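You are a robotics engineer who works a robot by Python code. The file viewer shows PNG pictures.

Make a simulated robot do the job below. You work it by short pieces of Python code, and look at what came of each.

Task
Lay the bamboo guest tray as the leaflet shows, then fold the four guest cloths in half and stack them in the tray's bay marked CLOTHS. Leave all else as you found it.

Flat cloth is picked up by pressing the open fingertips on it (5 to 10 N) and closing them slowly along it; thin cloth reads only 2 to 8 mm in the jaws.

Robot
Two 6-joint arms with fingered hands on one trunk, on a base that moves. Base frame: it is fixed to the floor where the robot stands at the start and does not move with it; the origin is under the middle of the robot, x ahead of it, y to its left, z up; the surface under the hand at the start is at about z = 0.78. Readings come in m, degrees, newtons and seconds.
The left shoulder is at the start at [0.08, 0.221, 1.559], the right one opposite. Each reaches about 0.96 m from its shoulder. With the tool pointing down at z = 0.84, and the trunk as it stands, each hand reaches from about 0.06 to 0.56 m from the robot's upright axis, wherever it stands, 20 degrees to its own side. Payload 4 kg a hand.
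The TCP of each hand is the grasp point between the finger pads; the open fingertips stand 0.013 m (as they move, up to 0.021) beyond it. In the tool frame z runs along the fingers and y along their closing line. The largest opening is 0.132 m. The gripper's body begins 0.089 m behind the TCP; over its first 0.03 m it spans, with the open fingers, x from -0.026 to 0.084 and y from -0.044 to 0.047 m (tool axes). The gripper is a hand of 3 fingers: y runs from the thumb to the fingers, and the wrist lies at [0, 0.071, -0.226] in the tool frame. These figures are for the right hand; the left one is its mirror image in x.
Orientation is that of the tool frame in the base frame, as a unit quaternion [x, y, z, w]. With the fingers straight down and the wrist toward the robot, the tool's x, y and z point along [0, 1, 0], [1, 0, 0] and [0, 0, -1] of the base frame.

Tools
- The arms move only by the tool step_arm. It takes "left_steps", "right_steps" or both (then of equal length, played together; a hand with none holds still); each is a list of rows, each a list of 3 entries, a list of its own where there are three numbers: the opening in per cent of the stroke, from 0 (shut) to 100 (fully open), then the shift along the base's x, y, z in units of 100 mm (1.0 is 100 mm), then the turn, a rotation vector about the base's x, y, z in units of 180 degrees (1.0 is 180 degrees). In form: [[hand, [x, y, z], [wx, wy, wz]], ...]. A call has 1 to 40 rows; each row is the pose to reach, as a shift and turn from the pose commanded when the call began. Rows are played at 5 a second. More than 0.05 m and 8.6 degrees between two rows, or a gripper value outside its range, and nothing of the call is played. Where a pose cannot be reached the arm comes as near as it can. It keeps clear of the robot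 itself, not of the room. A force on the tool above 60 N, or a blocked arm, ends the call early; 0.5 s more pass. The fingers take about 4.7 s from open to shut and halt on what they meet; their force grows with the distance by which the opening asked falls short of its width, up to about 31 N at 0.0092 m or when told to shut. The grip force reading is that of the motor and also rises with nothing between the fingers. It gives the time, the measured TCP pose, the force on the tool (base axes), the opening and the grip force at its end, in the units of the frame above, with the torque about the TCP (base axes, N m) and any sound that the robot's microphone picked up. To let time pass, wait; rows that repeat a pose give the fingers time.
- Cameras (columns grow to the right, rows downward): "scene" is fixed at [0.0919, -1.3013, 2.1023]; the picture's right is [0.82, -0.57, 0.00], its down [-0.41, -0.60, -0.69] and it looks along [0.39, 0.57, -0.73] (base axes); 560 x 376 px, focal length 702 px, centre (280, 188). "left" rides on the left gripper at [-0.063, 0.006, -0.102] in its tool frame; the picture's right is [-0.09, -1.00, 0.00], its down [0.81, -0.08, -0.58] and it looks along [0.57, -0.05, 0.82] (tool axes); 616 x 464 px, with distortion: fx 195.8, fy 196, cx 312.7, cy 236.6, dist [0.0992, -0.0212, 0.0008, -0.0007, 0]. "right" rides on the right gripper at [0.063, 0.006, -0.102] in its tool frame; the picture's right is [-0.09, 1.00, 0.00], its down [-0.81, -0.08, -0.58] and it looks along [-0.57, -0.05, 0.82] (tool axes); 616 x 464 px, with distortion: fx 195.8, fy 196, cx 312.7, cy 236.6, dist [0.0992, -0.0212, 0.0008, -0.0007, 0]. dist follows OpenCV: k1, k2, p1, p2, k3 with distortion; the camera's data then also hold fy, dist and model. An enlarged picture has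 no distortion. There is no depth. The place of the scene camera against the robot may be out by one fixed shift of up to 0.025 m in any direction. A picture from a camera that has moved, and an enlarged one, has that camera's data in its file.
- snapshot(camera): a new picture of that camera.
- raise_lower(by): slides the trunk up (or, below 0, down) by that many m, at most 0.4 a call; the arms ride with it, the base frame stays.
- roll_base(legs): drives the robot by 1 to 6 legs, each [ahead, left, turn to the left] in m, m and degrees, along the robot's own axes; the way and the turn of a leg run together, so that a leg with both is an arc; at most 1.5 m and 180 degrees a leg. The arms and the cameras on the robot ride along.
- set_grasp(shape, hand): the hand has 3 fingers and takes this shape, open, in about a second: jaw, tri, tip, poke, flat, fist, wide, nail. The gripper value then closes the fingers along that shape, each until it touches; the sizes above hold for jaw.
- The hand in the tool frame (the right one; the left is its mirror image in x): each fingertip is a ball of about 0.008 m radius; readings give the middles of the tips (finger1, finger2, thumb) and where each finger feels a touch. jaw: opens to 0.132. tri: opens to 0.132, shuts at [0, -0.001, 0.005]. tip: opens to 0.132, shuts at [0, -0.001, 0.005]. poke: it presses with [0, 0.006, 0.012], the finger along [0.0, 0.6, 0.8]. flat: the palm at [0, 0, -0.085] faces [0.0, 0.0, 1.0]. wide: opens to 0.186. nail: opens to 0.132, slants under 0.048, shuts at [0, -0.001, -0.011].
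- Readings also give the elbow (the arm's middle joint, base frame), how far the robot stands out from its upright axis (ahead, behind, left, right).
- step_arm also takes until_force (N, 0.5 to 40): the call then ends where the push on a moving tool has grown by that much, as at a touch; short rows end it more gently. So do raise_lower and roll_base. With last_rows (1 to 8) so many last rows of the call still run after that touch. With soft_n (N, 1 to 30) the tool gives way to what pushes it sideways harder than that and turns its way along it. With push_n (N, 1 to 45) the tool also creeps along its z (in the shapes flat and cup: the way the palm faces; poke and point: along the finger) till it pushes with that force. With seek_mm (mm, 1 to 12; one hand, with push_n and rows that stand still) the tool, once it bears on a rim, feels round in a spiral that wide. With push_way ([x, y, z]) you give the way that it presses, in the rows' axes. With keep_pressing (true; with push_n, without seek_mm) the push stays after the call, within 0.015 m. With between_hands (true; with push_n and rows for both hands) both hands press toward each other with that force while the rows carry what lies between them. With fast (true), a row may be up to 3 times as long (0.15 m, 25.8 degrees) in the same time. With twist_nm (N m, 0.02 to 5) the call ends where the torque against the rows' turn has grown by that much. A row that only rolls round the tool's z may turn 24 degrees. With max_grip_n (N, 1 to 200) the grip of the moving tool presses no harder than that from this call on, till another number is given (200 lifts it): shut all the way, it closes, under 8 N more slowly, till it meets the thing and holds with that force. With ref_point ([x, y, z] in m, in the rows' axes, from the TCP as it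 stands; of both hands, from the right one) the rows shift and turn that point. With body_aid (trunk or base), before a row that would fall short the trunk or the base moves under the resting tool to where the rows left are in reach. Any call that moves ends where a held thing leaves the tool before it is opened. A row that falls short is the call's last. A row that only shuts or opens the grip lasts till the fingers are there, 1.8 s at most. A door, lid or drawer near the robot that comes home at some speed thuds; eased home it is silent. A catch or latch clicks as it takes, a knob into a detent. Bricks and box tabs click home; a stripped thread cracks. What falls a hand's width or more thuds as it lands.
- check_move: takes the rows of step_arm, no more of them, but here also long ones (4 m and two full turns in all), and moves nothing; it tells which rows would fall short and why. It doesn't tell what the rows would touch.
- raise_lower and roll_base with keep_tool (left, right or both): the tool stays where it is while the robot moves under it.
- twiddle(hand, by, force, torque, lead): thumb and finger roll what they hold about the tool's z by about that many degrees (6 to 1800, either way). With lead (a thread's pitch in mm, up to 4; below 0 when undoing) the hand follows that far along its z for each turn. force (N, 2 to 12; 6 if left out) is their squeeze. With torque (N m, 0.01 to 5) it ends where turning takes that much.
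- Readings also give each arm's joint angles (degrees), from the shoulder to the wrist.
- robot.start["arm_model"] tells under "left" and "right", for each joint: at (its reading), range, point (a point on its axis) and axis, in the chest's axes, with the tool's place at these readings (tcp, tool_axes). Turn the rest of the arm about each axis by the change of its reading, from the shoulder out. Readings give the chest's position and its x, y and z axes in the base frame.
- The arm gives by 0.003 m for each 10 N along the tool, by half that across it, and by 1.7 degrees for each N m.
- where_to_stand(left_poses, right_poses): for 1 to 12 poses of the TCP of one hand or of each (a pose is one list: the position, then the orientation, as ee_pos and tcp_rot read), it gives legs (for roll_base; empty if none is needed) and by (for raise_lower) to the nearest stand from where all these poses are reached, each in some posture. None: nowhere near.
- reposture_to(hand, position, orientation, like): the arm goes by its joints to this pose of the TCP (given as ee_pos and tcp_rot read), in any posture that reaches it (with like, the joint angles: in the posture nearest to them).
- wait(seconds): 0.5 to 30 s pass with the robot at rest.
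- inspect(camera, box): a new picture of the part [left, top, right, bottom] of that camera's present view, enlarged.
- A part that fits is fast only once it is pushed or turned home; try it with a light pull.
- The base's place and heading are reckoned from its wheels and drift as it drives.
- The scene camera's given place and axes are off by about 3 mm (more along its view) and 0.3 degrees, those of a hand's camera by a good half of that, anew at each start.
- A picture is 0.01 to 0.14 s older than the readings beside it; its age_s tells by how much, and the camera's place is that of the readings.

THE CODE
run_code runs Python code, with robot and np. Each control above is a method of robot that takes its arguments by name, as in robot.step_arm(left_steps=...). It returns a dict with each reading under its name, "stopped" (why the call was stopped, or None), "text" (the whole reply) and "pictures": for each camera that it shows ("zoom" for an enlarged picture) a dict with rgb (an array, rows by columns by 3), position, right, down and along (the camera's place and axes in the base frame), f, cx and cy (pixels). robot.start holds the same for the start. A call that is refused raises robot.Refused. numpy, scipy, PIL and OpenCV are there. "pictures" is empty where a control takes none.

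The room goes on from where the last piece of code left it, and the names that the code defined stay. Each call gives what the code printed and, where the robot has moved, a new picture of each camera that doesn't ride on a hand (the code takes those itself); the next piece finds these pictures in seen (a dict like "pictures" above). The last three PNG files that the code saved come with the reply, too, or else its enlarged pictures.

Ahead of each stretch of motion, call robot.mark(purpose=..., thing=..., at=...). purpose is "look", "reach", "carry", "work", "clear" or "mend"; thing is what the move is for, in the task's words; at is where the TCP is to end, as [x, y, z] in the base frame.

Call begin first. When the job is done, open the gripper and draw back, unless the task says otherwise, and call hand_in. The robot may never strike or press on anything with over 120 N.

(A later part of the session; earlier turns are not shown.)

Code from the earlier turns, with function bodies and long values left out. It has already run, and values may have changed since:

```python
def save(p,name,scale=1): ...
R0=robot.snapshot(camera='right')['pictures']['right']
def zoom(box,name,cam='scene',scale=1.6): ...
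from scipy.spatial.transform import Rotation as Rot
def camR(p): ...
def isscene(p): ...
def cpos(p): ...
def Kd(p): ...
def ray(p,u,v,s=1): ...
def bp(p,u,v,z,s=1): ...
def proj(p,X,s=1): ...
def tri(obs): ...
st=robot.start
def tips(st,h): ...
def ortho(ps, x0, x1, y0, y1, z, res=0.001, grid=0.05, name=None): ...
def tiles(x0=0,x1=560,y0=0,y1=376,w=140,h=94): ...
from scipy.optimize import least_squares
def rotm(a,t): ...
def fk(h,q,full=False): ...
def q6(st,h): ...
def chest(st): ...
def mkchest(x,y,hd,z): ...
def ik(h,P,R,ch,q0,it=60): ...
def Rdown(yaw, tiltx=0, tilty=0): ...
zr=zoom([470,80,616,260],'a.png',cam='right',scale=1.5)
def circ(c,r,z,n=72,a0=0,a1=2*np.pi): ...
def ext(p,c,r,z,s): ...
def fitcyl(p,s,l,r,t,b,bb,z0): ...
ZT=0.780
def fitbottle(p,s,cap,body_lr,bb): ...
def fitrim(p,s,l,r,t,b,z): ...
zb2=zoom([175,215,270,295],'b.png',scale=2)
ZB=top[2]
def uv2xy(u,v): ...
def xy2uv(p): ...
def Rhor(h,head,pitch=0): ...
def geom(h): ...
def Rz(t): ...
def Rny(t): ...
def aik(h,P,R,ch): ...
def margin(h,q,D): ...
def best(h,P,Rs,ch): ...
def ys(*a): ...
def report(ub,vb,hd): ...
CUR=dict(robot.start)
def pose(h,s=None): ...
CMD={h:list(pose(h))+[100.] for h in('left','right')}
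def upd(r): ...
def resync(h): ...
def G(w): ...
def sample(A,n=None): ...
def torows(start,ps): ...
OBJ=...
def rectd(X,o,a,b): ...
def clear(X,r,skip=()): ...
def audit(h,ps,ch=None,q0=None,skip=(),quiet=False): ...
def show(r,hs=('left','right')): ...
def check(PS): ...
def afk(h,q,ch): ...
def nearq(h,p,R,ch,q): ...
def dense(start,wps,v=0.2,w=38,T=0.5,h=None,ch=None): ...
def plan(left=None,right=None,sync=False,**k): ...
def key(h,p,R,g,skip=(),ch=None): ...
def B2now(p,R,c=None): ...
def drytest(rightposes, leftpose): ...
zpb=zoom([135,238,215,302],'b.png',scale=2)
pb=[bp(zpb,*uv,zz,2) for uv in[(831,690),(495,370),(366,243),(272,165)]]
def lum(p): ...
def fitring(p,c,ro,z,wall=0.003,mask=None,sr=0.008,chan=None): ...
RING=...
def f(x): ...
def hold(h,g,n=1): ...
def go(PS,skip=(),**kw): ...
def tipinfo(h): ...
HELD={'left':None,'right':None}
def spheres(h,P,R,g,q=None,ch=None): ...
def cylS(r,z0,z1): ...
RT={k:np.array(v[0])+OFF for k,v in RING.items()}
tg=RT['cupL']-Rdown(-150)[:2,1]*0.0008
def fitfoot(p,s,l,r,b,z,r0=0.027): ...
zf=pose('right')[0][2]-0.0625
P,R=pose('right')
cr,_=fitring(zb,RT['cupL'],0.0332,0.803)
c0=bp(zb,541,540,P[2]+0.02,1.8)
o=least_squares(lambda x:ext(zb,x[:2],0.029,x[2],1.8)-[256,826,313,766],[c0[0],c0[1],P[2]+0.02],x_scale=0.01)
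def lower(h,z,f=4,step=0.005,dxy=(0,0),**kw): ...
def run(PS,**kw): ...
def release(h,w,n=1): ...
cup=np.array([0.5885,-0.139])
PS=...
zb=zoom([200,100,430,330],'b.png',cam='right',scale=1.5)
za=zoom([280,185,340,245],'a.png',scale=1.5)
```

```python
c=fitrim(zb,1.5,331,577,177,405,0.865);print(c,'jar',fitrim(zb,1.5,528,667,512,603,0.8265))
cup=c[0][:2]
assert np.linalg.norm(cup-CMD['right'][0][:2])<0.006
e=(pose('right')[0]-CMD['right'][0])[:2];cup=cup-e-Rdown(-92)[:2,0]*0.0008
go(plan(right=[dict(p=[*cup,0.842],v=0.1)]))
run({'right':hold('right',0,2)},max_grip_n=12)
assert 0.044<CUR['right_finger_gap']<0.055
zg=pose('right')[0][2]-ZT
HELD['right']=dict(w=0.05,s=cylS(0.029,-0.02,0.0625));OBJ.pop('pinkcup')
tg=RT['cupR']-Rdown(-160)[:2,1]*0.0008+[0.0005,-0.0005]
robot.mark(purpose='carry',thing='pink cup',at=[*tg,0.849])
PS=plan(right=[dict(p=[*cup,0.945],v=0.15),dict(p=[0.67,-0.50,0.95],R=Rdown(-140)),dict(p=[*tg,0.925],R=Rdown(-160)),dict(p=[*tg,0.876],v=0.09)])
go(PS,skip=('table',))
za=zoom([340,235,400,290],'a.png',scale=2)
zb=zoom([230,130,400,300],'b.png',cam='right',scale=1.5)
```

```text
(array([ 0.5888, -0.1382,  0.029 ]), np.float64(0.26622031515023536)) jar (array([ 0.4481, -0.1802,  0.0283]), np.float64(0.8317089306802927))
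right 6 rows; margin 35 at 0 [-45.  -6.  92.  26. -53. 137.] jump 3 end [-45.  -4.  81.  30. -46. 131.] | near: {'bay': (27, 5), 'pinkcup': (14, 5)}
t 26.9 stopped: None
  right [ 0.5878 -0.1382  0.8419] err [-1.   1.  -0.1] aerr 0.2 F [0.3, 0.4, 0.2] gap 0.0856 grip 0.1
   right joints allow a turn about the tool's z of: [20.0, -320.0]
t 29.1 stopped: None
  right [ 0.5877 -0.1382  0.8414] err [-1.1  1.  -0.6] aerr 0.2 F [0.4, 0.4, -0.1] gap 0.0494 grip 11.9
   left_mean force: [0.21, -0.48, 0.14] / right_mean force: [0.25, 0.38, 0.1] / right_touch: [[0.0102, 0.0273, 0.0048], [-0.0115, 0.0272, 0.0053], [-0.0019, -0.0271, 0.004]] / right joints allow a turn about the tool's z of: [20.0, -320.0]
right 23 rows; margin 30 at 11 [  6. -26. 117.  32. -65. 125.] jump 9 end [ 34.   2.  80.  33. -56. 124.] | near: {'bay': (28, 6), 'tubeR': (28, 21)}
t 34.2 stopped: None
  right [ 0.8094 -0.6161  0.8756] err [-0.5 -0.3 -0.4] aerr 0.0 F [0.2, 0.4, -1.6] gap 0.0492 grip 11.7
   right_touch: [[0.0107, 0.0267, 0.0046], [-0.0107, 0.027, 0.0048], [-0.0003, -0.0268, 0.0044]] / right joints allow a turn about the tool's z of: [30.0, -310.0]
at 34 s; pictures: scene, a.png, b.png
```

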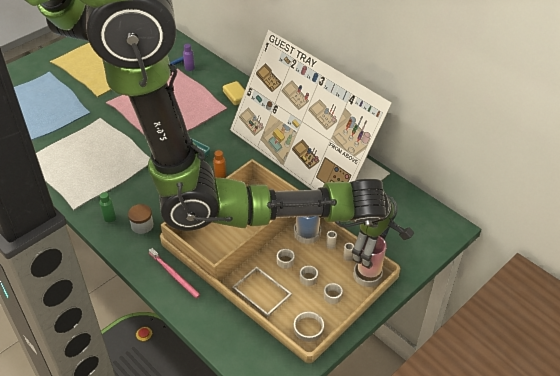

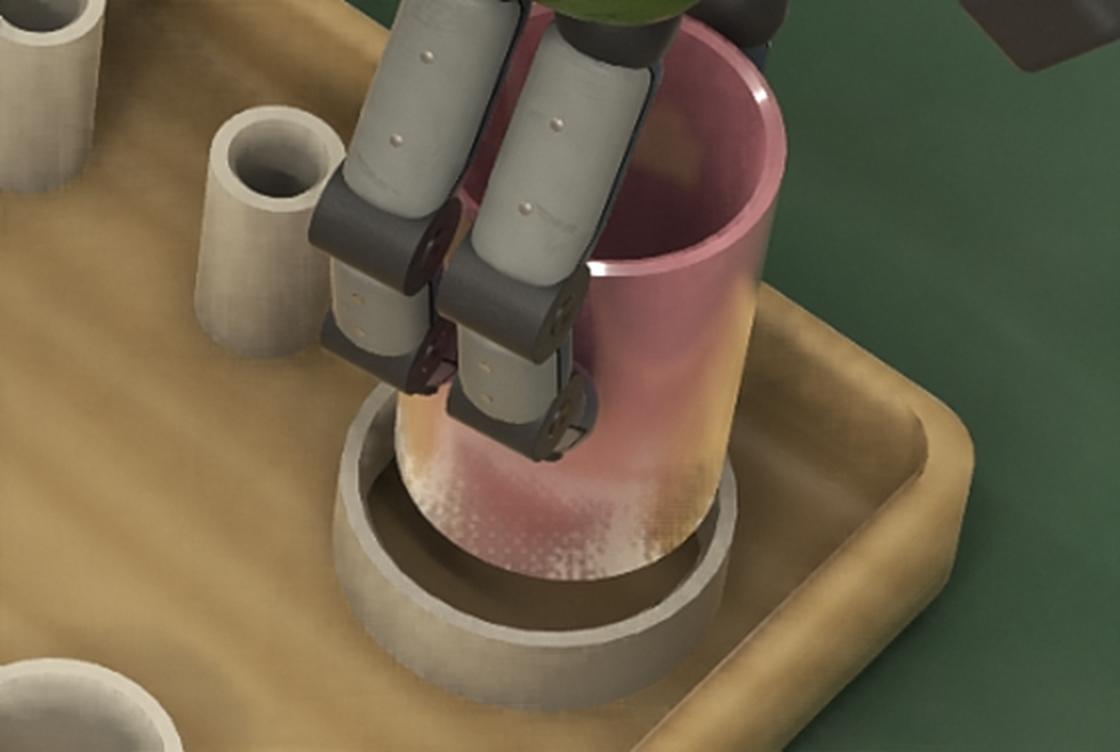

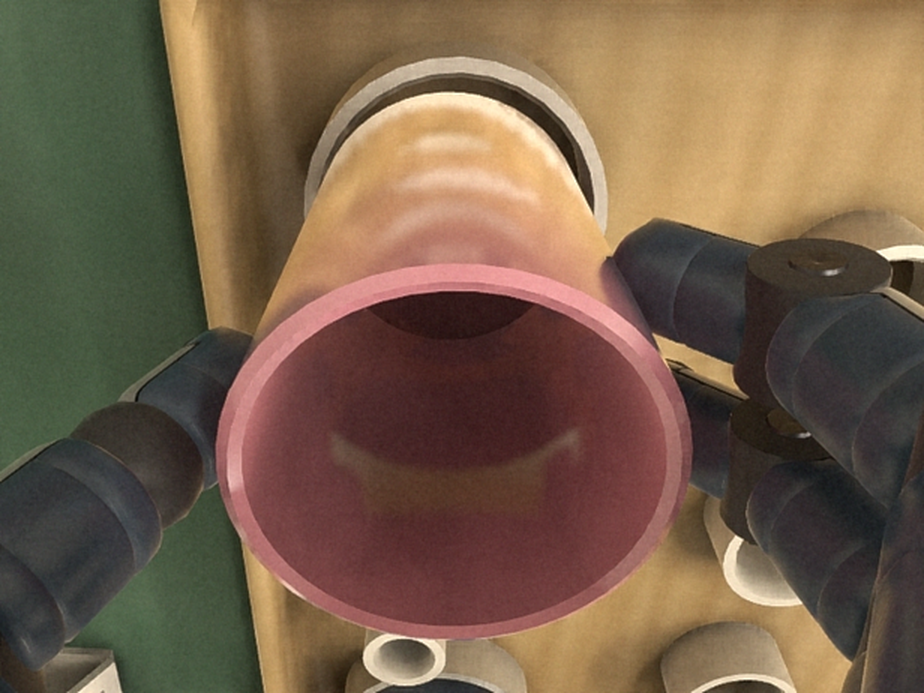

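```python
P,R=pose('right');zf=P[2]-zg
a=fitfoot(za,2,396,724,581,zf+0.001);b=fitfoot(za,2,336,737,646,0.803);print(a,b,(b-a)*1000)
cr,_=fitring(zb,RT['cupR'],0.0332,0.803);print('ring handcam',cr,'tool',R.T@(np.r_[cr,0.803]-P))
print('foot near edge tool',R.T@(bp(zb,452,92,zf+0.001,1.5)-P),'ring inner near edge',R.T@(bp(zb,452,73,0.803,1.5)-P),R[:2,0])
```

```text
[ 0.8114 -0.6224  0.0272] [ 0.8103 -0.6193  0.0335] [-1.0541  3.1342  6.2789]
ring handcam [ 0.8098 -0.6155] tool [-0.0005 -0.0006  0.0726]
foot near edge tool [0.0277 0.0019 0.0604] ring inner near edge [0.0286 0.0019 0.0726] [ 0.3412 -0.94  ]
at 34 s; pictures: none, as the robot has not moved
```

```python
r=lower('right',0.844,dxy=(-0.001,0.003))
print(pose('right')[0][2]-zg)
```

```text
t 35.8 stopped: stopped in row 5 (right hand): the force on the tool changed by as much as was asked; the commanded pose now lies on the row's line, as far along as the tool got
  right [ 0.8086 -0.613   0.8617] err [-0.3 -0.2  0. ] aerr 0.0 F [-0.3, -0.5, -0.2] gap 0.0492 grip 12.0
   right_touch: [[0.0099, 0.027, 0.005], [-0.0108, 0.0279, 0.0053], [-0.0013, -0.0271, 0.0028]] / right joints allow a turn about the tool's z of: [30.0, -310.0] / stopped in row 5 (right hand): the force on the tool changed by as much as was asked; the commanded pose now lies on the row's line, as far along as the tool got
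0.8003
at 36 s; pictures: scene
```

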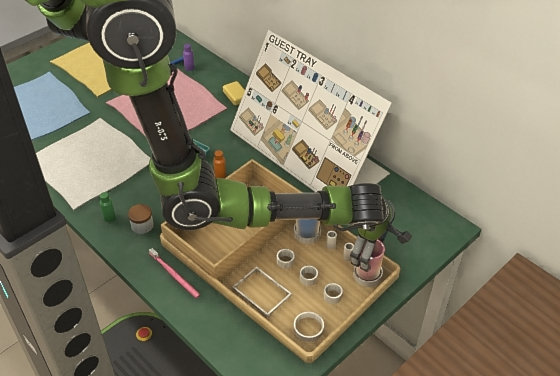

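```python
za=zoom([340,235,400,290],'a.png',scale=2)
zb=zoom([230,130,400,300],'b.png',cam='right',scale=1.5)
print(CUR['right_ft_torque'],CUR['right_fingertips'])
```

```text
[-0.01, 0.02, 0.03] [[0.0115, 0.033, 0.0045], [-0.0119, 0.0328, 0.0057], [-0.0004, -0.0327, 0.004]]
at 36 s; pictures: a.png, b.png
```

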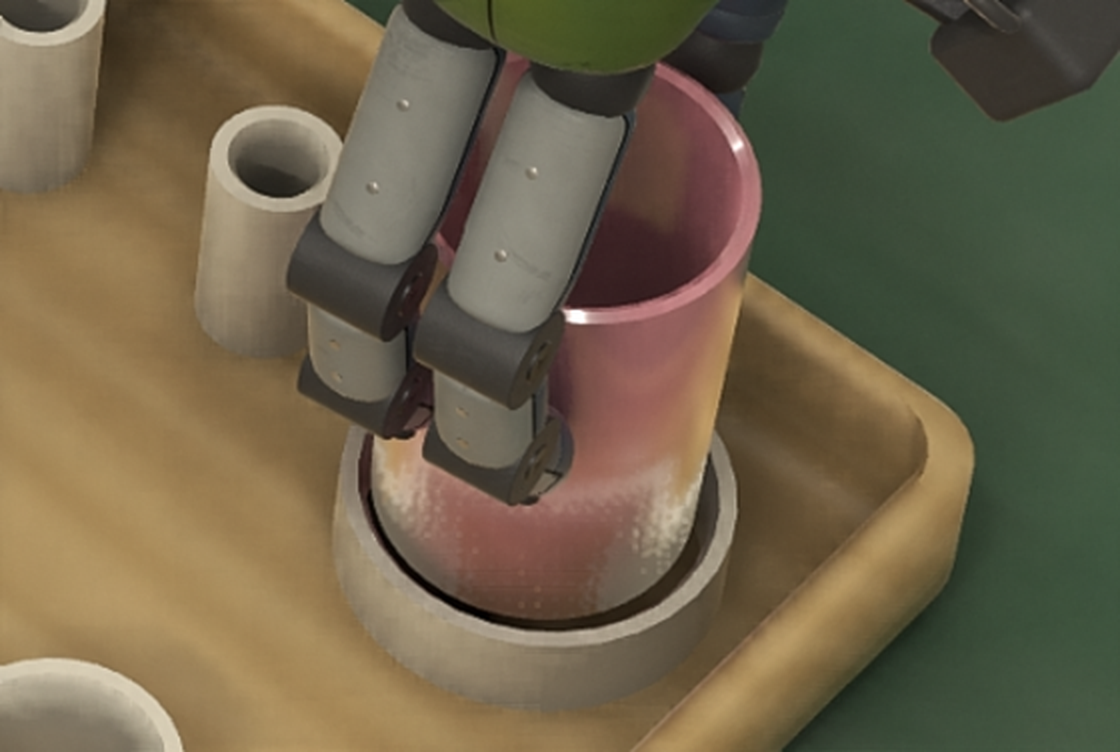

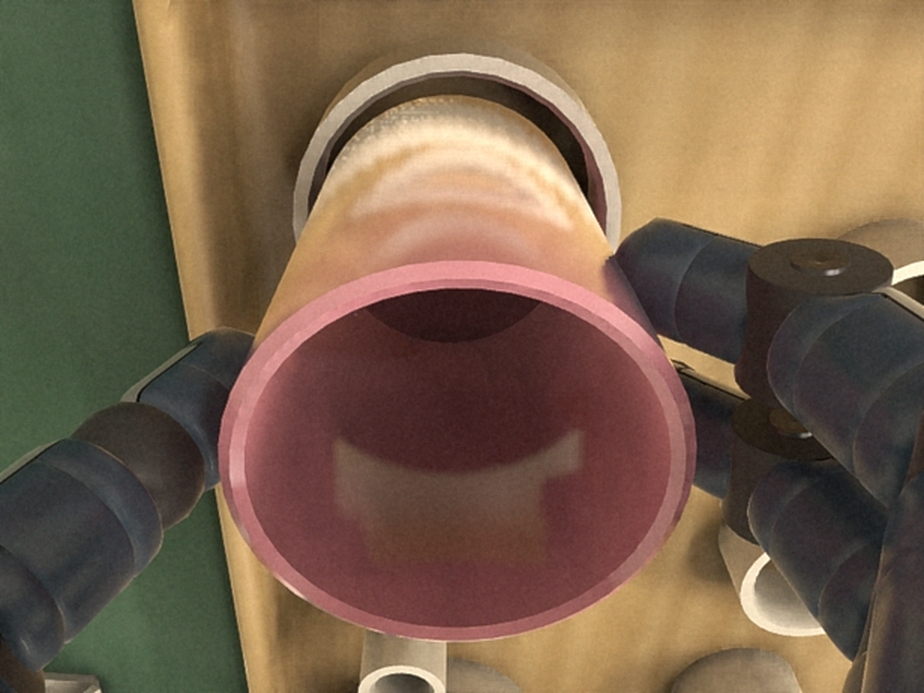

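```python
P,R=pose('right');zf=P[2]-zg
a=fitfoot(za,2,373,699,621,zf+0.001);b=fitfoot(za,2,336,737,646,0.803);print(a,b,(b-a)*1000)
print('foot near edge tool',R.T@(bp(zb,450,95,zf+0.001,1.5)-P),'ring inner near edge',R.T@(bp(zb,456,71,0.803,1.5)-P))
p,R,g=CMD['right'];d=np.array([-0.0008,-0.0015,0])
ps=[(p+d+[0,0,0.0005],R,g)]+[(p+d+[0,0,-z],R,g) for z in(0.004,0.009,0.014,0.018)]
r=run({'right':ps},until_force=4);print(pose('right')[0][2]-zg)
```

```text
[ 0.8104 -0.6193  0.0273] [ 0.8103 -0.6193  0.0335] [-0.1006  0.0114  6.2465]
foot near edge tool [0.0271 0.0014 0.0604] ring inner near edge [0.0316 0.0029 0.0587]
t 37.5 stopped: stopped in row 5 (right hand): the force on the tool changed by as much as was asked; the commanded pose now lies on the row's line, as far along as the tool got
  right [ 0.8072 -0.6143  0.8492] err [-0.9 -0.   0. ] aerr 0.1 F [0.3, 0.2, 0.2] gap 0.0492 grip 12.0
   right_touch: [[0.0102, 0.0264, 0.0051], [-0.0108, 0.0276, 0.005], [-0.0014, -0.0262, 0.0043]] / right joints allow a turn about the tool's z of: [30.0, -310.0] / stopped in row 5 (right hand): the force on the tool changed by as much as was asked; the commanded pose now lies on the row's line, as far along as the tool got
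0.7878
at 38 s; pictures: scene
```

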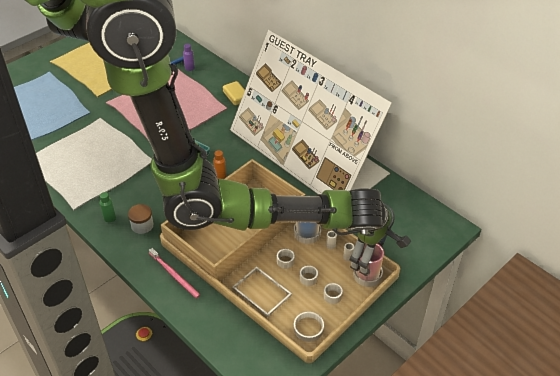

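```python
CAMT={'right':dict(position=np.array([0.063,0.006,-0.102]))}
def totool(p,Ppose,uv,s,x):
    w=Ppose[1].T@ray(p,*uv,s);c=Ppose[1].T@(cpos(p)-Ppose[0]);return c+w*(x-c[0])/w[0]
Pst=pose('right',st)
for name,pts in[('132',[(735,354),(790,370),(688,291),(727,293)]),('090',[(735,355),(797,370),(655,293),(686,296)]),('049',[(690,346),(745,356),(601,293),(631,295)])]:
    print(name,[totool(R0,Pst,uv,1.5,x)[1:] for uv,x in zip(pts,(0.0225,0.0225,0.021,0.021))])
for name,pts in[('132 th',[(240,427),(178,447)]),('090 th',[(215,425),(160,452)]),('049 th',[(245,415),(195,440)])]:
    print(name,[totool(R0,Pst,uv,1.5,0.0105)[1:] for uv in pts])
# tray rim near the brush, from the scene view
print('rim foot',bp(zpb,410,88,ZT,2),bp(zpb,1119,668,ZT,2))
e=np.array([np.cos(np.radians(12.24)),np.sin(np.radians(12.24))])
print('along tray normal: rim foot',bp(zpb,430,106,ZT,2)[:2]@e,bp(zpb,1119,668,ZT,2)[:2]@e,'wall top outer',bp(zpb,1025,348,ZB,2)[:2]@e,bp(zpb,590,2,ZB,2)[:2]@e,'brush',pb[0][:2]@e,pb[1][:2]@e)
for z in(0.80,0.805,0.81): print(z,'rim inner top',bp(zb2,560,640,z,2)[:2]@e)
# in R0
print('R0 rim foot',bp(zr,320,10,ZT,1.5)[:2]@e,bp(zr,293,360,ZT,1.5)[:2]@e)
a=[bp(zr,440,200,z,1.5)[:2]@e for z in(0.795,0.80,0.805,0.81)];print('R0 rim silhouette',a)
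```

```text
132 [array([ 0.0556, -0.0516]), array([ 0.0605, -0.0573]), array([ 0.066, -0.019]), array([ 0.0737, -0.0226])]
090 [array([ 0.0554, -0.0519]), array([ 0.0615, -0.0574]), array([ 0.0576, -0.0182]), array([ 0.0638, -0.022 ])]
049 [array([ 0.0498, -0.0479]), array([ 0.0568, -0.0525]), array([ 0.0438, -0.0146]), array([ 0.0511, -0.018 ])]
132 th [array([-0.0544, -0.0507]), array([-0.0651, -0.0553])]
090 th [array([-0.0613, -0.0493]), array([-0.0682, -0.0563])]
049 th [array([-0.0558, -0.0467]), array([-0.0627, -0.0537])]
rim foot [ 0.4617 -0.2685  0.78  ] [ 0.5069 -0.4733  0.78  ]
along tray normal: rim foot 0.39400868332339206 0.3950075113915514 wall top outer 0.4014409351293533 0.4008184468940415 brush 0.3514845782351104 0.35720642593004986
0.8 rim inner top 0.40829484057372006
0.805 rim inner top 0.40601812224072775
0.81 rim inner top 0.4037414039077356
R0 rim foot 0.39298860411814734 0.3938685799934604
R0 rim silhouette [np.float64(0.41310123674296545), np.float64(0.40949993658750483), np.float64(0.40589863643204427), np.float64(0.4022973362765836)]
at 38 s; pictures: none, as the robot has not moved
```

```python
def _sph(h,P,R,g,q=None,ch=None):
    m=1 if h=='right' else -1;o=g/100*0.066;S=[];O=[0,0.0245,0.0445,0.066]
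    for x in(0.012,-0.012):
        tip=np.array([x,o+0.008,0.005]);base=np.array([x,0.028,-0.092]);kn=np.array([x,np.interp(o,O,[0.040,0.0498,0.0555,0.056]),-0.049]);k2=np.array([x,np.interp(o,O,[0.024,0.0438,0.0576,0.066]),-0.016])
        S+=[(*tip,0.008),(*k2,0.0105),(*(k2+kn)/2,0.01),(*kn,0.012),(*(kn+base)/2,0.011)]
    tip=np.array([0,-o-0.009,0.004]);kn=np.array([0,-np.interp(o,O,[0.045,0.0558,0.061,0.056]),-0.048]);base=np.array([0,-0.028,-0.092])
    S+=[(*tip,0.009),(*(tip+kn)/2,0.0105),(*(tip*.25+kn*.75),0.0105),(*kn,0.0125),(*(kn+base)/2,0.011)]
    S+=[(0,0.005,-0.128,0.048),(m*0.066,0.006,-0.108,0.02),(-m*0.055,-0.01,-0.125,0.022),(0,0.035,-0.18,0.045),(0,0.071,-0.226,0.062)]
    S=np.array(S);X=P+S[:,:3]@R.T;r=S[:,3]
    if q is not None:
        _,_,pts,_=fk(h,q,True);pts=ch[0]+pts@ch[1].T
        E=[pts[2]+(pts[4]-pts[2])*s for s in np.linspace(0,0.85,6)]
        X=np.vstack([X,E]);r=np.r_[r,0.07,0.065,0.06,0.05,0.045,0.045]
    return X,r
cupRxy=CMD['right'][0][:2].copy()
robot.mark(purpose='clear',thing='pink cup',at=[*cupRxy,0.91])
release('right',0.074)
OBJ['pinkcup']=(RT['cupR'],0.029,0.873)
ax=np.array([np.cos(np.radians(98.9)),np.sin(np.radians(98.9))]);nrm=np.array([ax[1],-ax[0]])
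tail=pb[0][:2]+[-0.002,0.003];gp=tail+0.096*ax-0.032*nrm;print(gp)
robot.mark(purpose='reach',thing='pink toothbrush',at=[*gp,0.794])
PS=plan(right=[dict(p=[*cupRxy,0.912],v=0.15),dict(p=[0.62,-0.54,0.92],yaw=85,g=G(0.086)),dict(p=[*(gp+[0,-0.01]),0.885],yaw=83.9),dict(p=[*gp,0.84],v=0.12)],w=42)
go(PS)
zb=zoom([250,0,616,400],'b.png',cam='right',scale=1.8)
save(robot.snapshot(camera='right')['pictures']['right'],'r.png',1.5)
za=zoom([340,235,400,290],'a.png',scale=1.2)
```

```text
t 38.6 stopped: None
  right [ 0.8078 -0.6139  0.8488] err [-0.3  0.4 -0.4] aerr 0.0 F [0.3, 0.2, -0.4] gap 0.0722 grip 0.1
   left_mean force: [-0.16, -0.8, 0.52] / right_mean force: [0.33, 0.08, -0.21] / right joints allow a turn about the tool's z of: [30.0, -310.0]
[ 0.4087 -0.3565]
right 27 rows; margin -2 at 16 [  23.  -25.  110.   24. -117.   38.] jump 13 end [-48. -29. 100.  29. -99.  46.] | near: {'bay': (12, 26), 'pinkcup': (8, 0)}
right hand would fall short: row 15, 16, 17, 18, 19, 20, 21, 22, 23, 24, 25, 26, 27 (row 15: joint 5 at its end (1 is at the shoulder); short by 0.016 m and 5.0 degrees; another posture of the arm reaches the last pose; with body_aid the robot looks for a place from which the rows are in reach)
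right fingertips at the last pose, as now bent (base frame): [[0.449, -0.337, 0.835], [0.454, -0.361, 0.835], [0.362, -0.363, 0.836]]
Traceback (most recent call last):
  File "code34", line 24, in <module>
    go(PS)
    ~~^^^^
  File "code23", line 11, in go
    if 'every row' not in r['text']: print(r['text']);raise SystemExit('check failed')
                                                      ^^^^^^^^^^^^^^^^^^^^^^^^^^^^^^^^
SystemExit: check failed
at 39 s; pictures: scene
```

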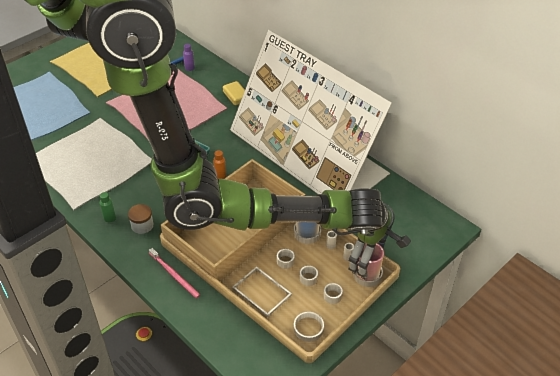

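```python
PS=plan(right=[dict(p=[*cupRxy,0.912],v=0.15),dict(p=[*(gp+[0.0,-0.005]),0.885],R=Rdown(4),j=1,g=G(0.086)),dict(p=[*gp,0.84],R=Rdown(8.9),v=0.12)],w=42)
q,m,C=audit('right',PS['right']);print(np.array([p[0] for p in PS['right']])[::2])
if m>4 and C['bay'][0]>0.008:
    go(PS)
    zb=zoom([250,0,616,400],'b.png',cam='right',scale=1.8)
    save(robot.snapshot(camera='right')['pictures']['right'],'r.png',1.5)
    za=zoom([340,235,400,290],'a.png',scale=1.2)
```

```text
right 27 rows; margin 14 at 23 [ -45.  -32.  108.   31. -101.   51.] jump 5 end [-48. -29. 100.  29. -99.  46.] | near: {'bay': (2, 18), 'bluecup': (-7, 8), 'pinkcup': (8, 0)}
[[ 0.8081 -0.6143  0.8554]
 [ 0.8067 -0.6095  0.8948]
 [ 0.7919 -0.5653  0.9025]
 [ 0.7657 -0.5095  0.8925]
 [ 0.7334 -0.4613  0.8847]
 [ 0.6961 -0.4208  0.8789]
 [ 0.6549 -0.3883  0.8749]
 [ 0.6107 -0.3641  0.8727]
 [ 0.5646 -0.3483  0.8722]
 [ 0.5175 -0.3413  0.8736]
 [ 0.4708 -0.3435  0.8769]
 [ 0.4269 -0.3544  0.8811]
 [ 0.4087 -0.3586  0.8586]
 [ 0.4087 -0.3565  0.84  ]]
at 39 s; pictures: none, as the robot has not moved
```

```python
PS=plan(right=[dict(p=[*cupRxy,0.915],v=0.15),dict(p=[0.66,-0.45,0.925],R=Rdown(-95),j=1,g=G(0.08)),dict(p=[*(gp+[0.0,-0.003]),0.892],R=Rdown(2),j=1,g=G(0.086)),dict(p=[*gp,0.84],R=Rdown(8.9),v=0.12)],w=42)
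q,m,C=audit('right',PS['right']);print(np.array([p[0] for p in PS['right']])[::2])
if m>4 and C['bay'][0]>0.008 and C['bluecup'][0]>0.015:
    go(PS)
    zb=zoom([250,0,616,400],'b.png',cam='right',scale=1.8)
    save(robot.snapshot(camera='right')['pictures']['right'],'r.png',1.5)
    za=zoom([340,235,400,290],'a.png',scale=1.2)
```

```text
right 27 rows; margin 13 at 22 [ -42.  -32.  111.   32. -102.   55.] jump 5 end [-48. -29. 100.  29. -99.  46.] | near: {'bay': (12, 26), 'bluecup': (28, 7), 'pinkcup': (8, 0)}
[[ 0.8081 -0.6143  0.8554]
 [ 0.806  -0.6113  0.8966]
 [ 0.7821 -0.5785  0.9122]
 [ 0.7464 -0.5346  0.9118]
 [ 0.7093 -0.4951  0.9154]
 [ 0.6711 -0.4586  0.9216]
 [ 0.635  -0.4183  0.9185]
 [ 0.5958 -0.3828  0.9108]
 [ 0.5519 -0.3586  0.9043]
 [ 0.506  -0.3462  0.8991]
 [ 0.4608 -0.3454  0.8952]
 [ 0.421  -0.3546  0.8898]
 [ 0.4087 -0.3576  0.8587]
 [ 0.4087 -0.3565  0.84  ]]
right 27 rows; margin 13 at 22 [ -42.  -32.  111.   32. -102.   55.] jump 5 end [-48. -29. 100.  29. -99.  46.] | near: {'bay': (12, 26), 'bluecup': (28, 7), 'pinkcup': (8, 0)}
t 44.5 stopped: None
  right [ 0.4077 -0.356   0.8404] err [-1.   0.5  0.4] aerr 0.2 F [0.2, 0.2, -0.2] gap 0.085 grip 0.0
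   right joints allow a turn about the tool's z of: [90.0, -240.0]
at 45 s; pictures: scene, b.png, r.png, a.png
```

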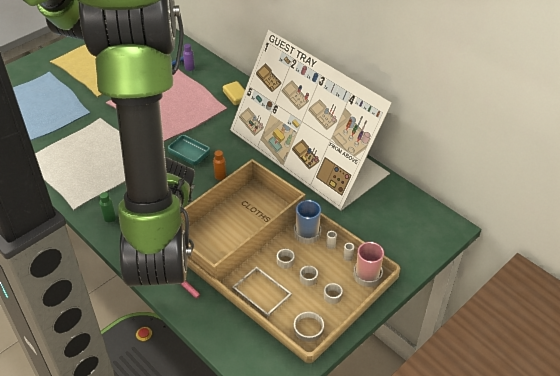

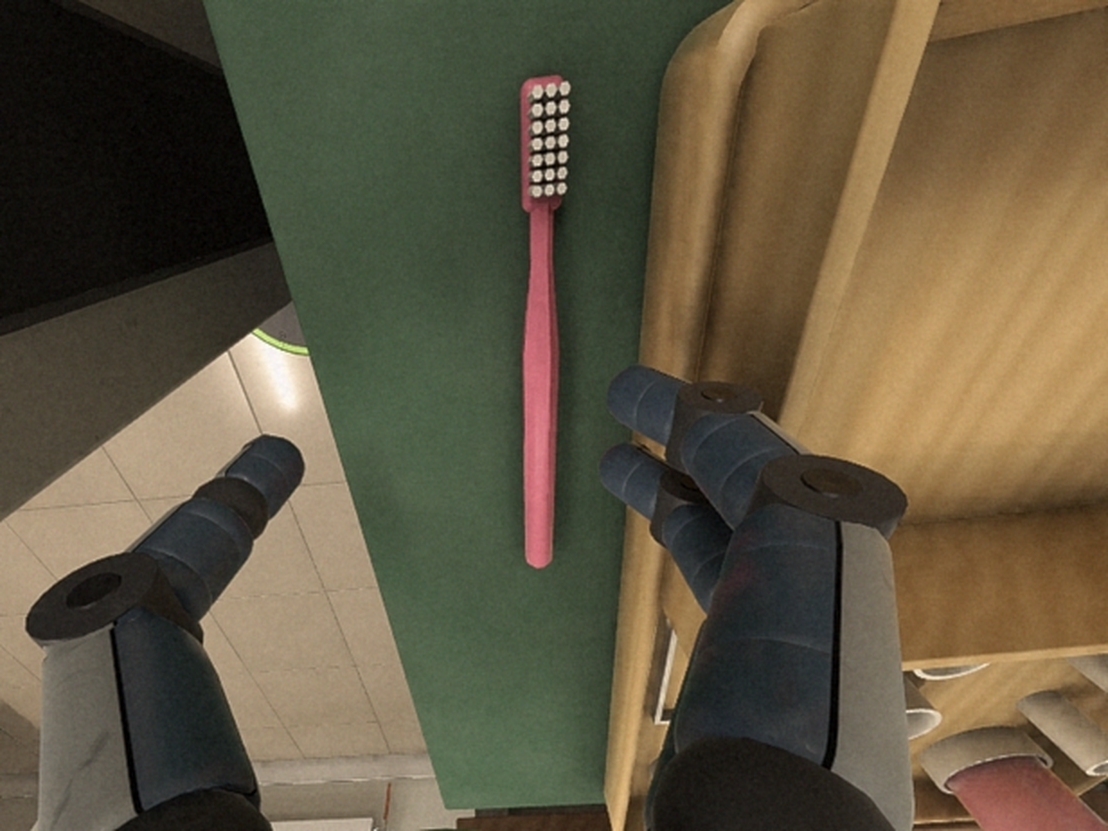

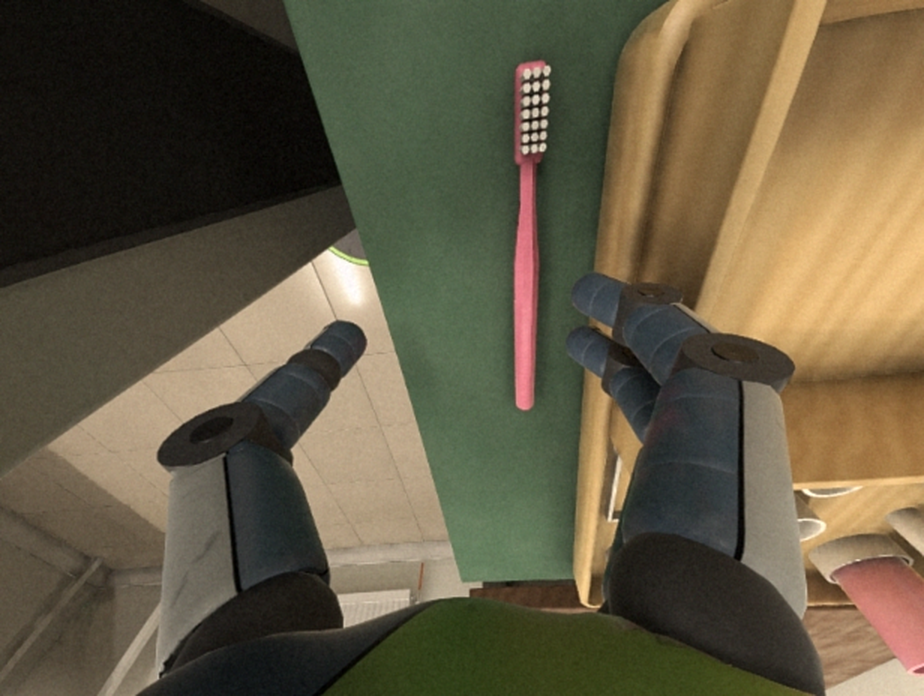

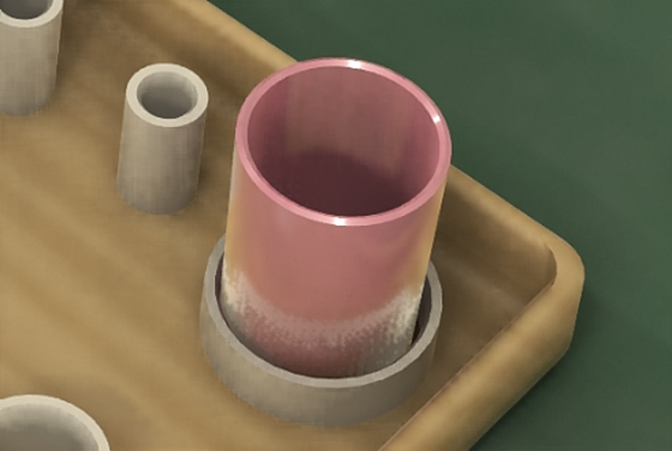

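```python
P,R=pose('right')
T=lambda uv,z:(R.T@(bp(zb,*uv,z,1.8)-P))
print('tail',T((539,564),0.786),'wide',T((541,358),0.786),T((524,358),0.786),T((559,358),0.786),'neck',T((541,212),0.785),'head',T((542,77),0.785))
print('rim',[T((640,365),z) for z in(0.78,0.795)],T((626,500),0.78),'wall top',T((792,380),ZB),T((850,150),ZB))
print('table edge',T((310,340),ZT),T((445,806),ZT))
```

```text
tail [-0.0976  0.0326  0.0541] wide [0.0065 0.0319 0.0544] [0.0071 0.0258 0.0544] [0.0059 0.0384 0.0544] neck [0.0516 0.0314 0.0556] head [0.0822 0.0312 0.0556]
rim [array([-0.0018,  0.0703,  0.0604]), array([0.0041, 0.0645, 0.0454])] [-0.0661  0.0731  0.0602] wall top [ 0.0202  0.0753 -0.0115] [ 0.0602  0.0714 -0.0114]
table edge [ 0.0191 -0.0516  0.0604] [-0.4066 -0.0483  0.0592]
at 45 s; pictures: none, as the robot has not moved
```

```python
p,R,g=CMD['right']
run({'right':sample(dense(CMD['right'],[dict(p=[p[0],p[1],0.802],v=0.1)],h='right',T=0.3))})
r=lower('right',0.789,f=3,step=0.004)
print(CUR['right_fingertips'],CUR.get('right_touch'),CUR['right_ft_torque'])
zb=zoom([250,100,450,300],'b.png',cam='right',scale=1.5)
```

```text
t 45.9 stopped: None
  right [ 0.4076 -0.3562  0.8027] err [-1.1  0.3  0.7] aerr 0.2 F [-0.8, 0.4, 0.5] gap 0.085 grip 0.1
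   right_touch: [[0.0121, 0.068, -0.0126], -, -] / right joints allow a turn about the tool's z of: [90.0, -240.0]
t 47.4 stopped: stopped in row 4 (right hand): the force on the tool changed by as much as was asked; the commanded pose now lies on the row's line, as far along as the tool got
  right [ 0.4078 -0.3564  0.794 ] err [-0.9  0.1  0. ] aerr 0.3 F [-2.7, -0.4, 1.2] gap 0.0844 grip 0.1
   right_touch: [[0.0121, 0.068, -0.0182], -, -] / right joints allow a turn about the tool's z of: [90.0, -240.0] / stopped in row 4 (right hand): the force on the tool changed by as much as was asked; the commanded pose now lies on the row's line, as far along as the tool got
[[0.0128, 0.0501, 0.0064], [-0.012, 0.0505, 0.0045], [-0.0001, -0.0527, 0.0043]] [[0.0121, 0.068, -0.0182], None, None] [0.04, -0.03, 0.07]
at 47 s; pictures: scene, b.png
```

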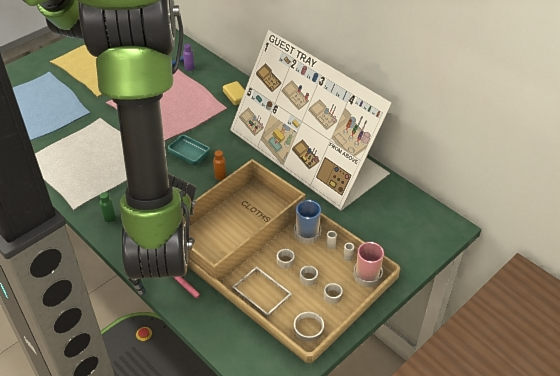

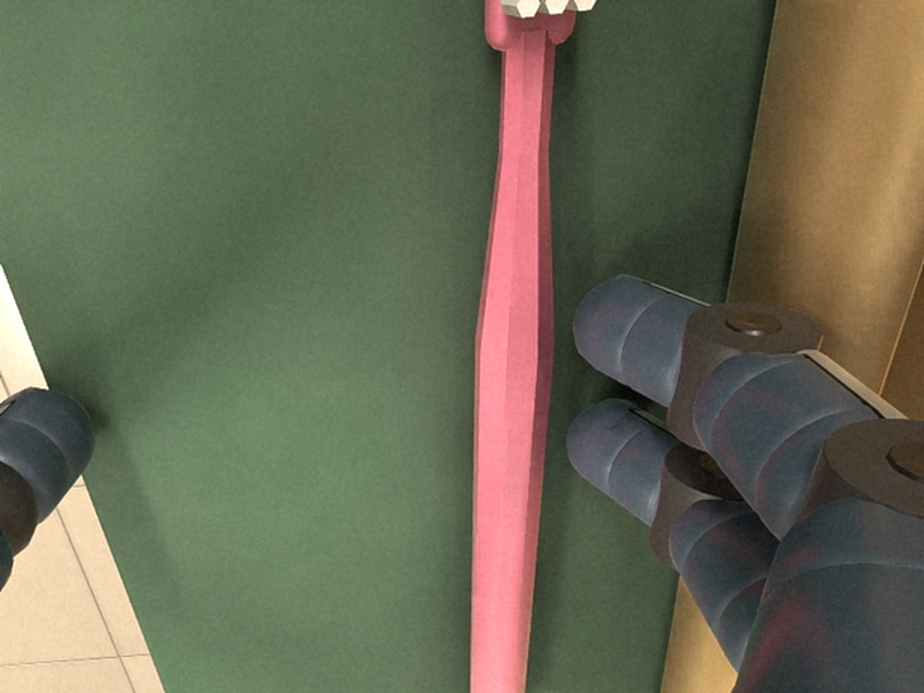

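```python
r=run({'right':hold('right',0,3)},max_grip_n=10)
print(CUR['right_fingertips'],CUR.get('right_touch'))
zb=zoom([200,20,420,330],'b.png',cam='right',scale=1.8)
za=zoom([280,205,390,295],'a.png',scale=1.5)
for k in('tubeL','tubeR','b1','b2'): print(k,(fitring(za,RING[k][0],RING[k][1],RING[k][2],sr=0.003)[0]-RING[k][0])*1000)
```

```text
t 51.6 stopped: None
  right [ 0.408  -0.3556  0.7942] err [-0.7  0.9  0.2] aerr 0.2 F [0.6, 0.5, 0.7] gap 0.0168 grip 10.2
   left_mean force: [-0.2, -0.77, 0.35] / right_mean force: [-0.26, 0.03, 2.14] / right_touch: [[0.0096, 0.0109, 0.0053], -, [0.0018, 0.0017, 0.0056]] / right joints allow a turn about the tool's z of: [90.0, -240.0]
[[0.011, 0.0155, 0.0048], [-0.012, 0.0322, 0.0044], [-0.0001, -0.0056, 0.0018]] [[0.0096, 0.0109, 0.0053], None, [0.0018, 0.0017, 0.0056]]
tubeL [ 0.3134 -0.489 ]
tubeR [-0.024   0.0397]
b1 [ 0.0631 -0.1626]
b2 [ 0.1485 -0.1963]
at 52 s; pictures: scene, b.png, a.png
```

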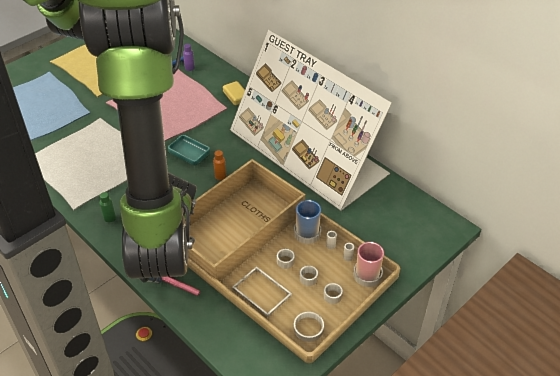

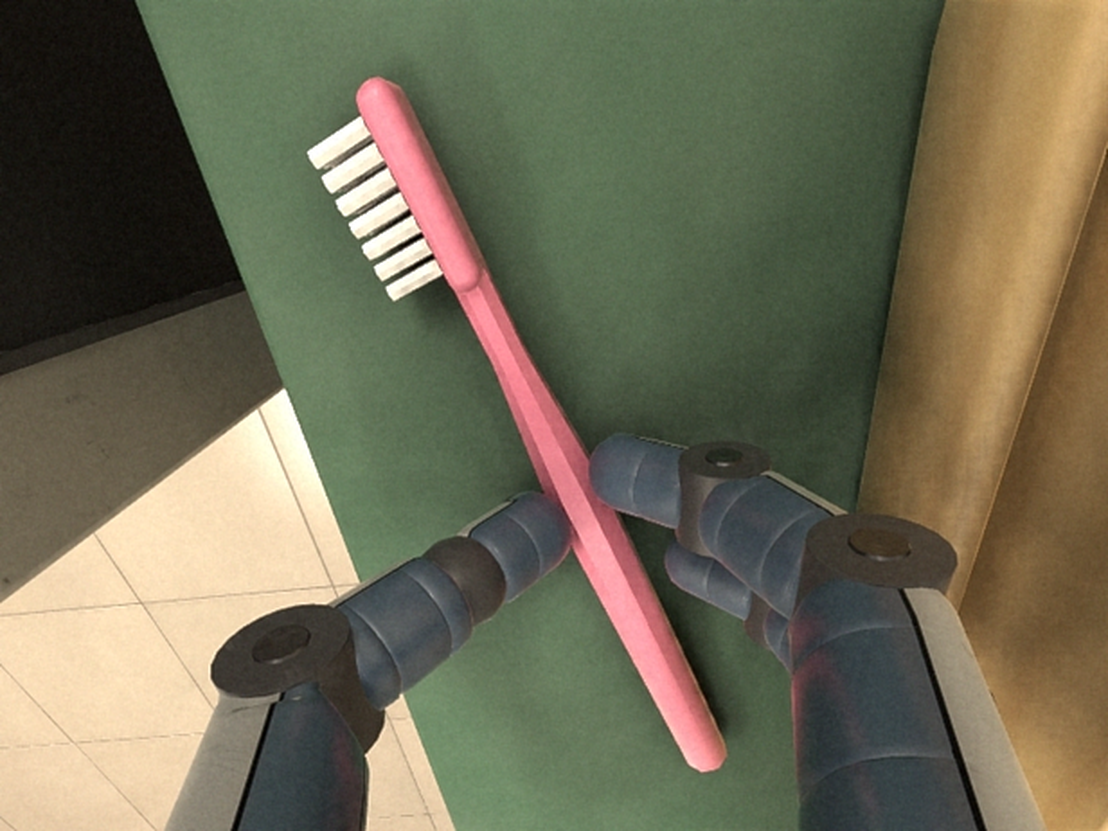

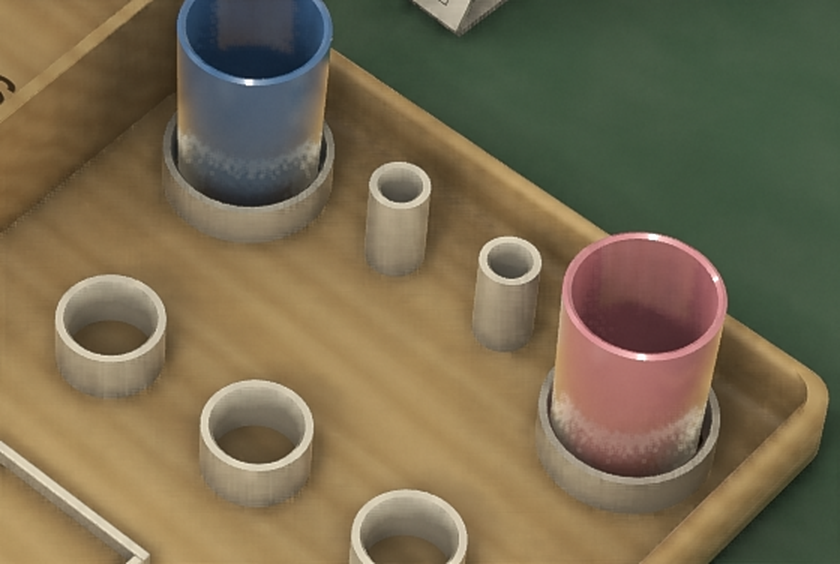

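```python
P,R=pose('right')
for z in(0.785,0.788):
    a=bp(zb,706,765,z,1.8);b=bp(zb,375,80,z,1.8);m=bp(zb,565,480,z,1.8);print(a,b,m,np.linalg.norm(a-b),np.degrees(np.arctan2(*(m-a)[[1,0]])),np.degrees(np.arctan2(*(b-a)[[1,0]])),R.T@(a-P),R.T@(m-P),R.T@(b-P))
zs1=zoom([150,255,215,305],'a.png',scale=1.5)
print(bp(zs1,640,455,0.786,1.5))
```

```text
[ 0.4609 -0.4438  0.785 ] [ 0.3757 -0.2822  0.785 ] [ 0.4088 -0.3464  0.785 ] 0.1826784414748375 118.14891960256192 117.80835071974704 [-0.0954  0.0384  0.0089] [0.0089 0.0022 0.0092] [ 0.0775 -0.0205  0.0094]
[ 0.4594 -0.4397  0.788 ] [ 0.3764 -0.2825  0.788 ] [ 0.4087 -0.345   0.788 ] 0.177772127021619 118.14891960256192 117.80835071974704 [-0.0912  0.0376  0.006 ] [0.0104 0.0023 0.0062] [ 0.0771 -0.0197  0.0064]
[ 0.4661 -0.4519  0.786 ]
at 52 s; pictures: a.png
```

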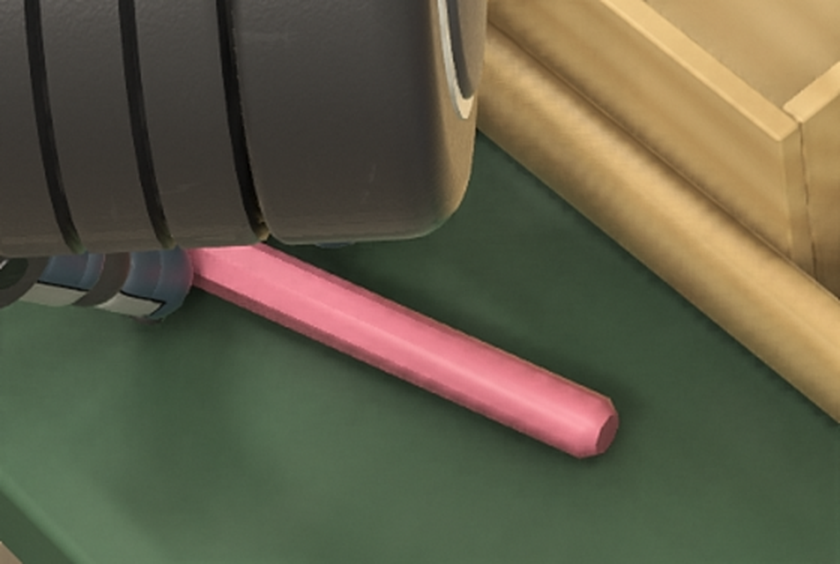

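```python
ax=np.array([np.cos(np.radians(118)),np.sin(np.radians(118))]);gp=np.array([0.4603,-0.442])+0.098*ax+[0.0007,-0.0007]
robot.mark(purpose='mend',thing='pink toothbrush',at=[*gp,0.794])
run({'right':hold('right',G(0.036),1)})
go(plan(right=[dict(p=[*gp,0.795],R=Rdown(28))],w=30,T=0.3),skip=('table',))
print(CUR['right_fingertips'],CUR.get('right_touch'))
zb=zoom([200,20,420,330],'b.png',cam='right',scale=1.8)
```

```text
t 54.0 stopped: None
  right [ 0.408  -0.3558  0.7944] err [-0.7  0.7  0.4] aerr 0.2 F [0.2, -0.1, 1.8] gap 0.0356 grip 0.2
   left_mean force: [-0.21, -0.77, 0.37] / right_mean force: [0.09, 0.15, 0.91] / right_touch: [-, [-0.0116, 0.0262, 0.0134], -] / right joints allow a turn about the tool's z of: [90.0, -240.0]
right 5 rows; margin 16 at 4 [-52. -23.  88.  21. -99.  30.] jump 3 end [-52. -23.  88.  21. -99.  30.] | near: {'bay': (13, 4)}
t 55.3 stopped: None
  right [ 0.4141 -0.3553  0.7948] err [-0.9  0.9 -0.2] aerr 0.3 F [-0.5, -0.1, -0.1] gap 0.036 grip 0.0
   right joints allow a turn about the tool's z of: [110.0, -220.0]
[[0.0118, 0.026, 0.0045], [-0.0121, 0.0259, 0.0049], [0.0009, -0.0268, 0.0037]] [None, [-0.0116, 0.0262, 0.0134], None]
at 55 s; pictures: scene, b.png
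```

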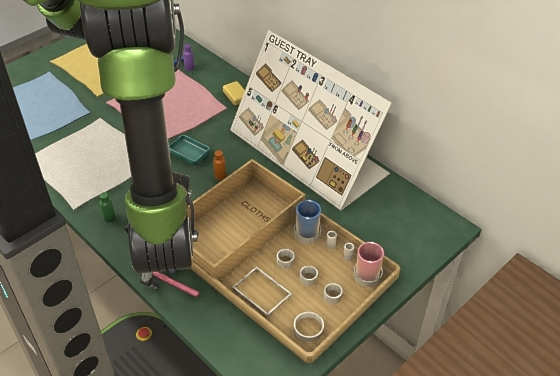

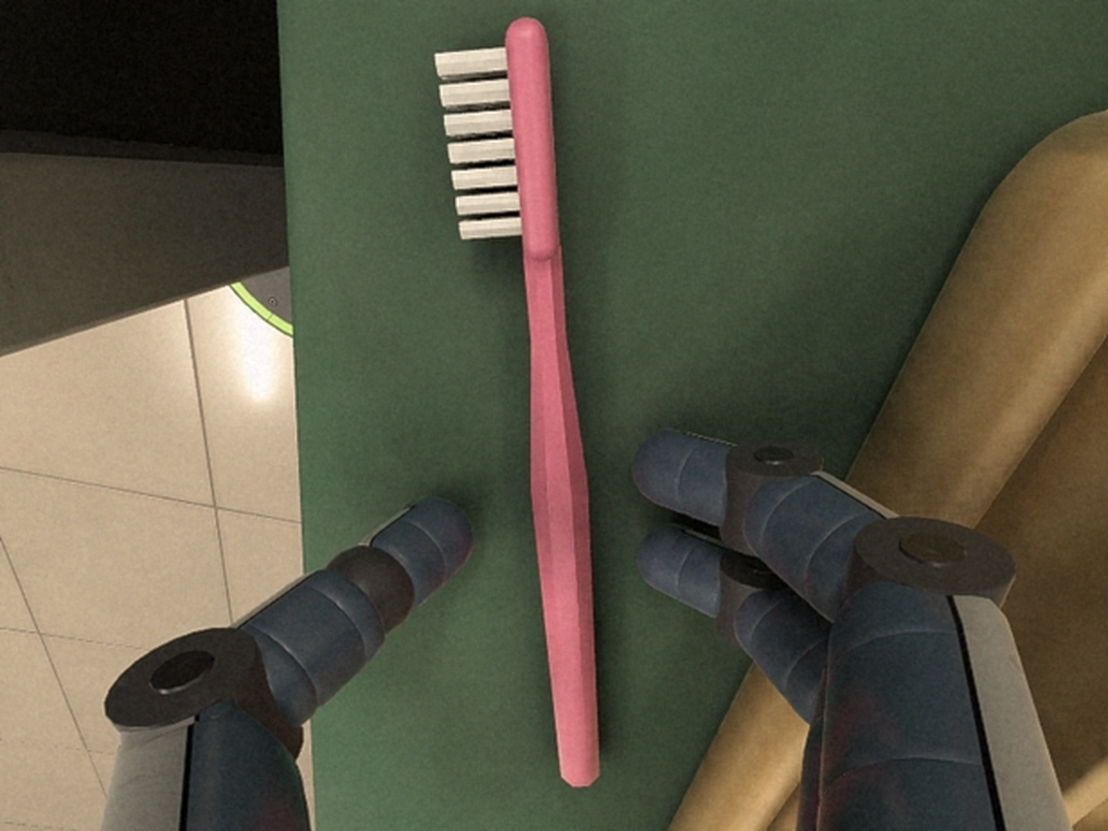

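```python
def upd(r):
    for k in [k for k in CUR if 'touch' in k]: CUR.pop(k)
    CUR.update({k:v for k,v in r.items() if k!='pictures'}); return r
p,R,g=CMD['right'];p=p+[0,0,0.001]
r=run({'right':[(p,R,G(0.03)),(p,R,0),(p,R,0)]},max_grip_n=10)
print(CUR['right_fingertips'],CUR.get('right_touch'))
zb=zoom([200,20,420,330],'b.png',cam='right',scale=1.8)
```

```text
t 57.3 stopped: None
  right [ 0.4141 -0.3558  0.7957] err [-0.9  0.4 -0.3] aerr 0.3 F [0.0, 0.0, 0.4] gap 0.0096 grip 9.8
   left_mean force: [-0.25, -0.69, 0.35] / right_mean force: [0.05, 0.04, 0.4] / right_touch: [[0.0107, 0.0047, 0.0061], [-0.011, 0.0053, 0.0063], [0.0005, -0.006, 0.0069]] / right joints allow a turn about the tool's z of: [110.0, -220.0]
[[0.0113, 0.0111, 0.005], [-0.0126, 0.0108, 0.0049], [-0.0009, -0.0114, 0.0036]] [[0.0107, 0.0047, 0.0061], [-0.011, 0.0053, 0.0063], [0.0005, -0.006, 0.0069]]
at 57 s; pictures: scene, b.png
```

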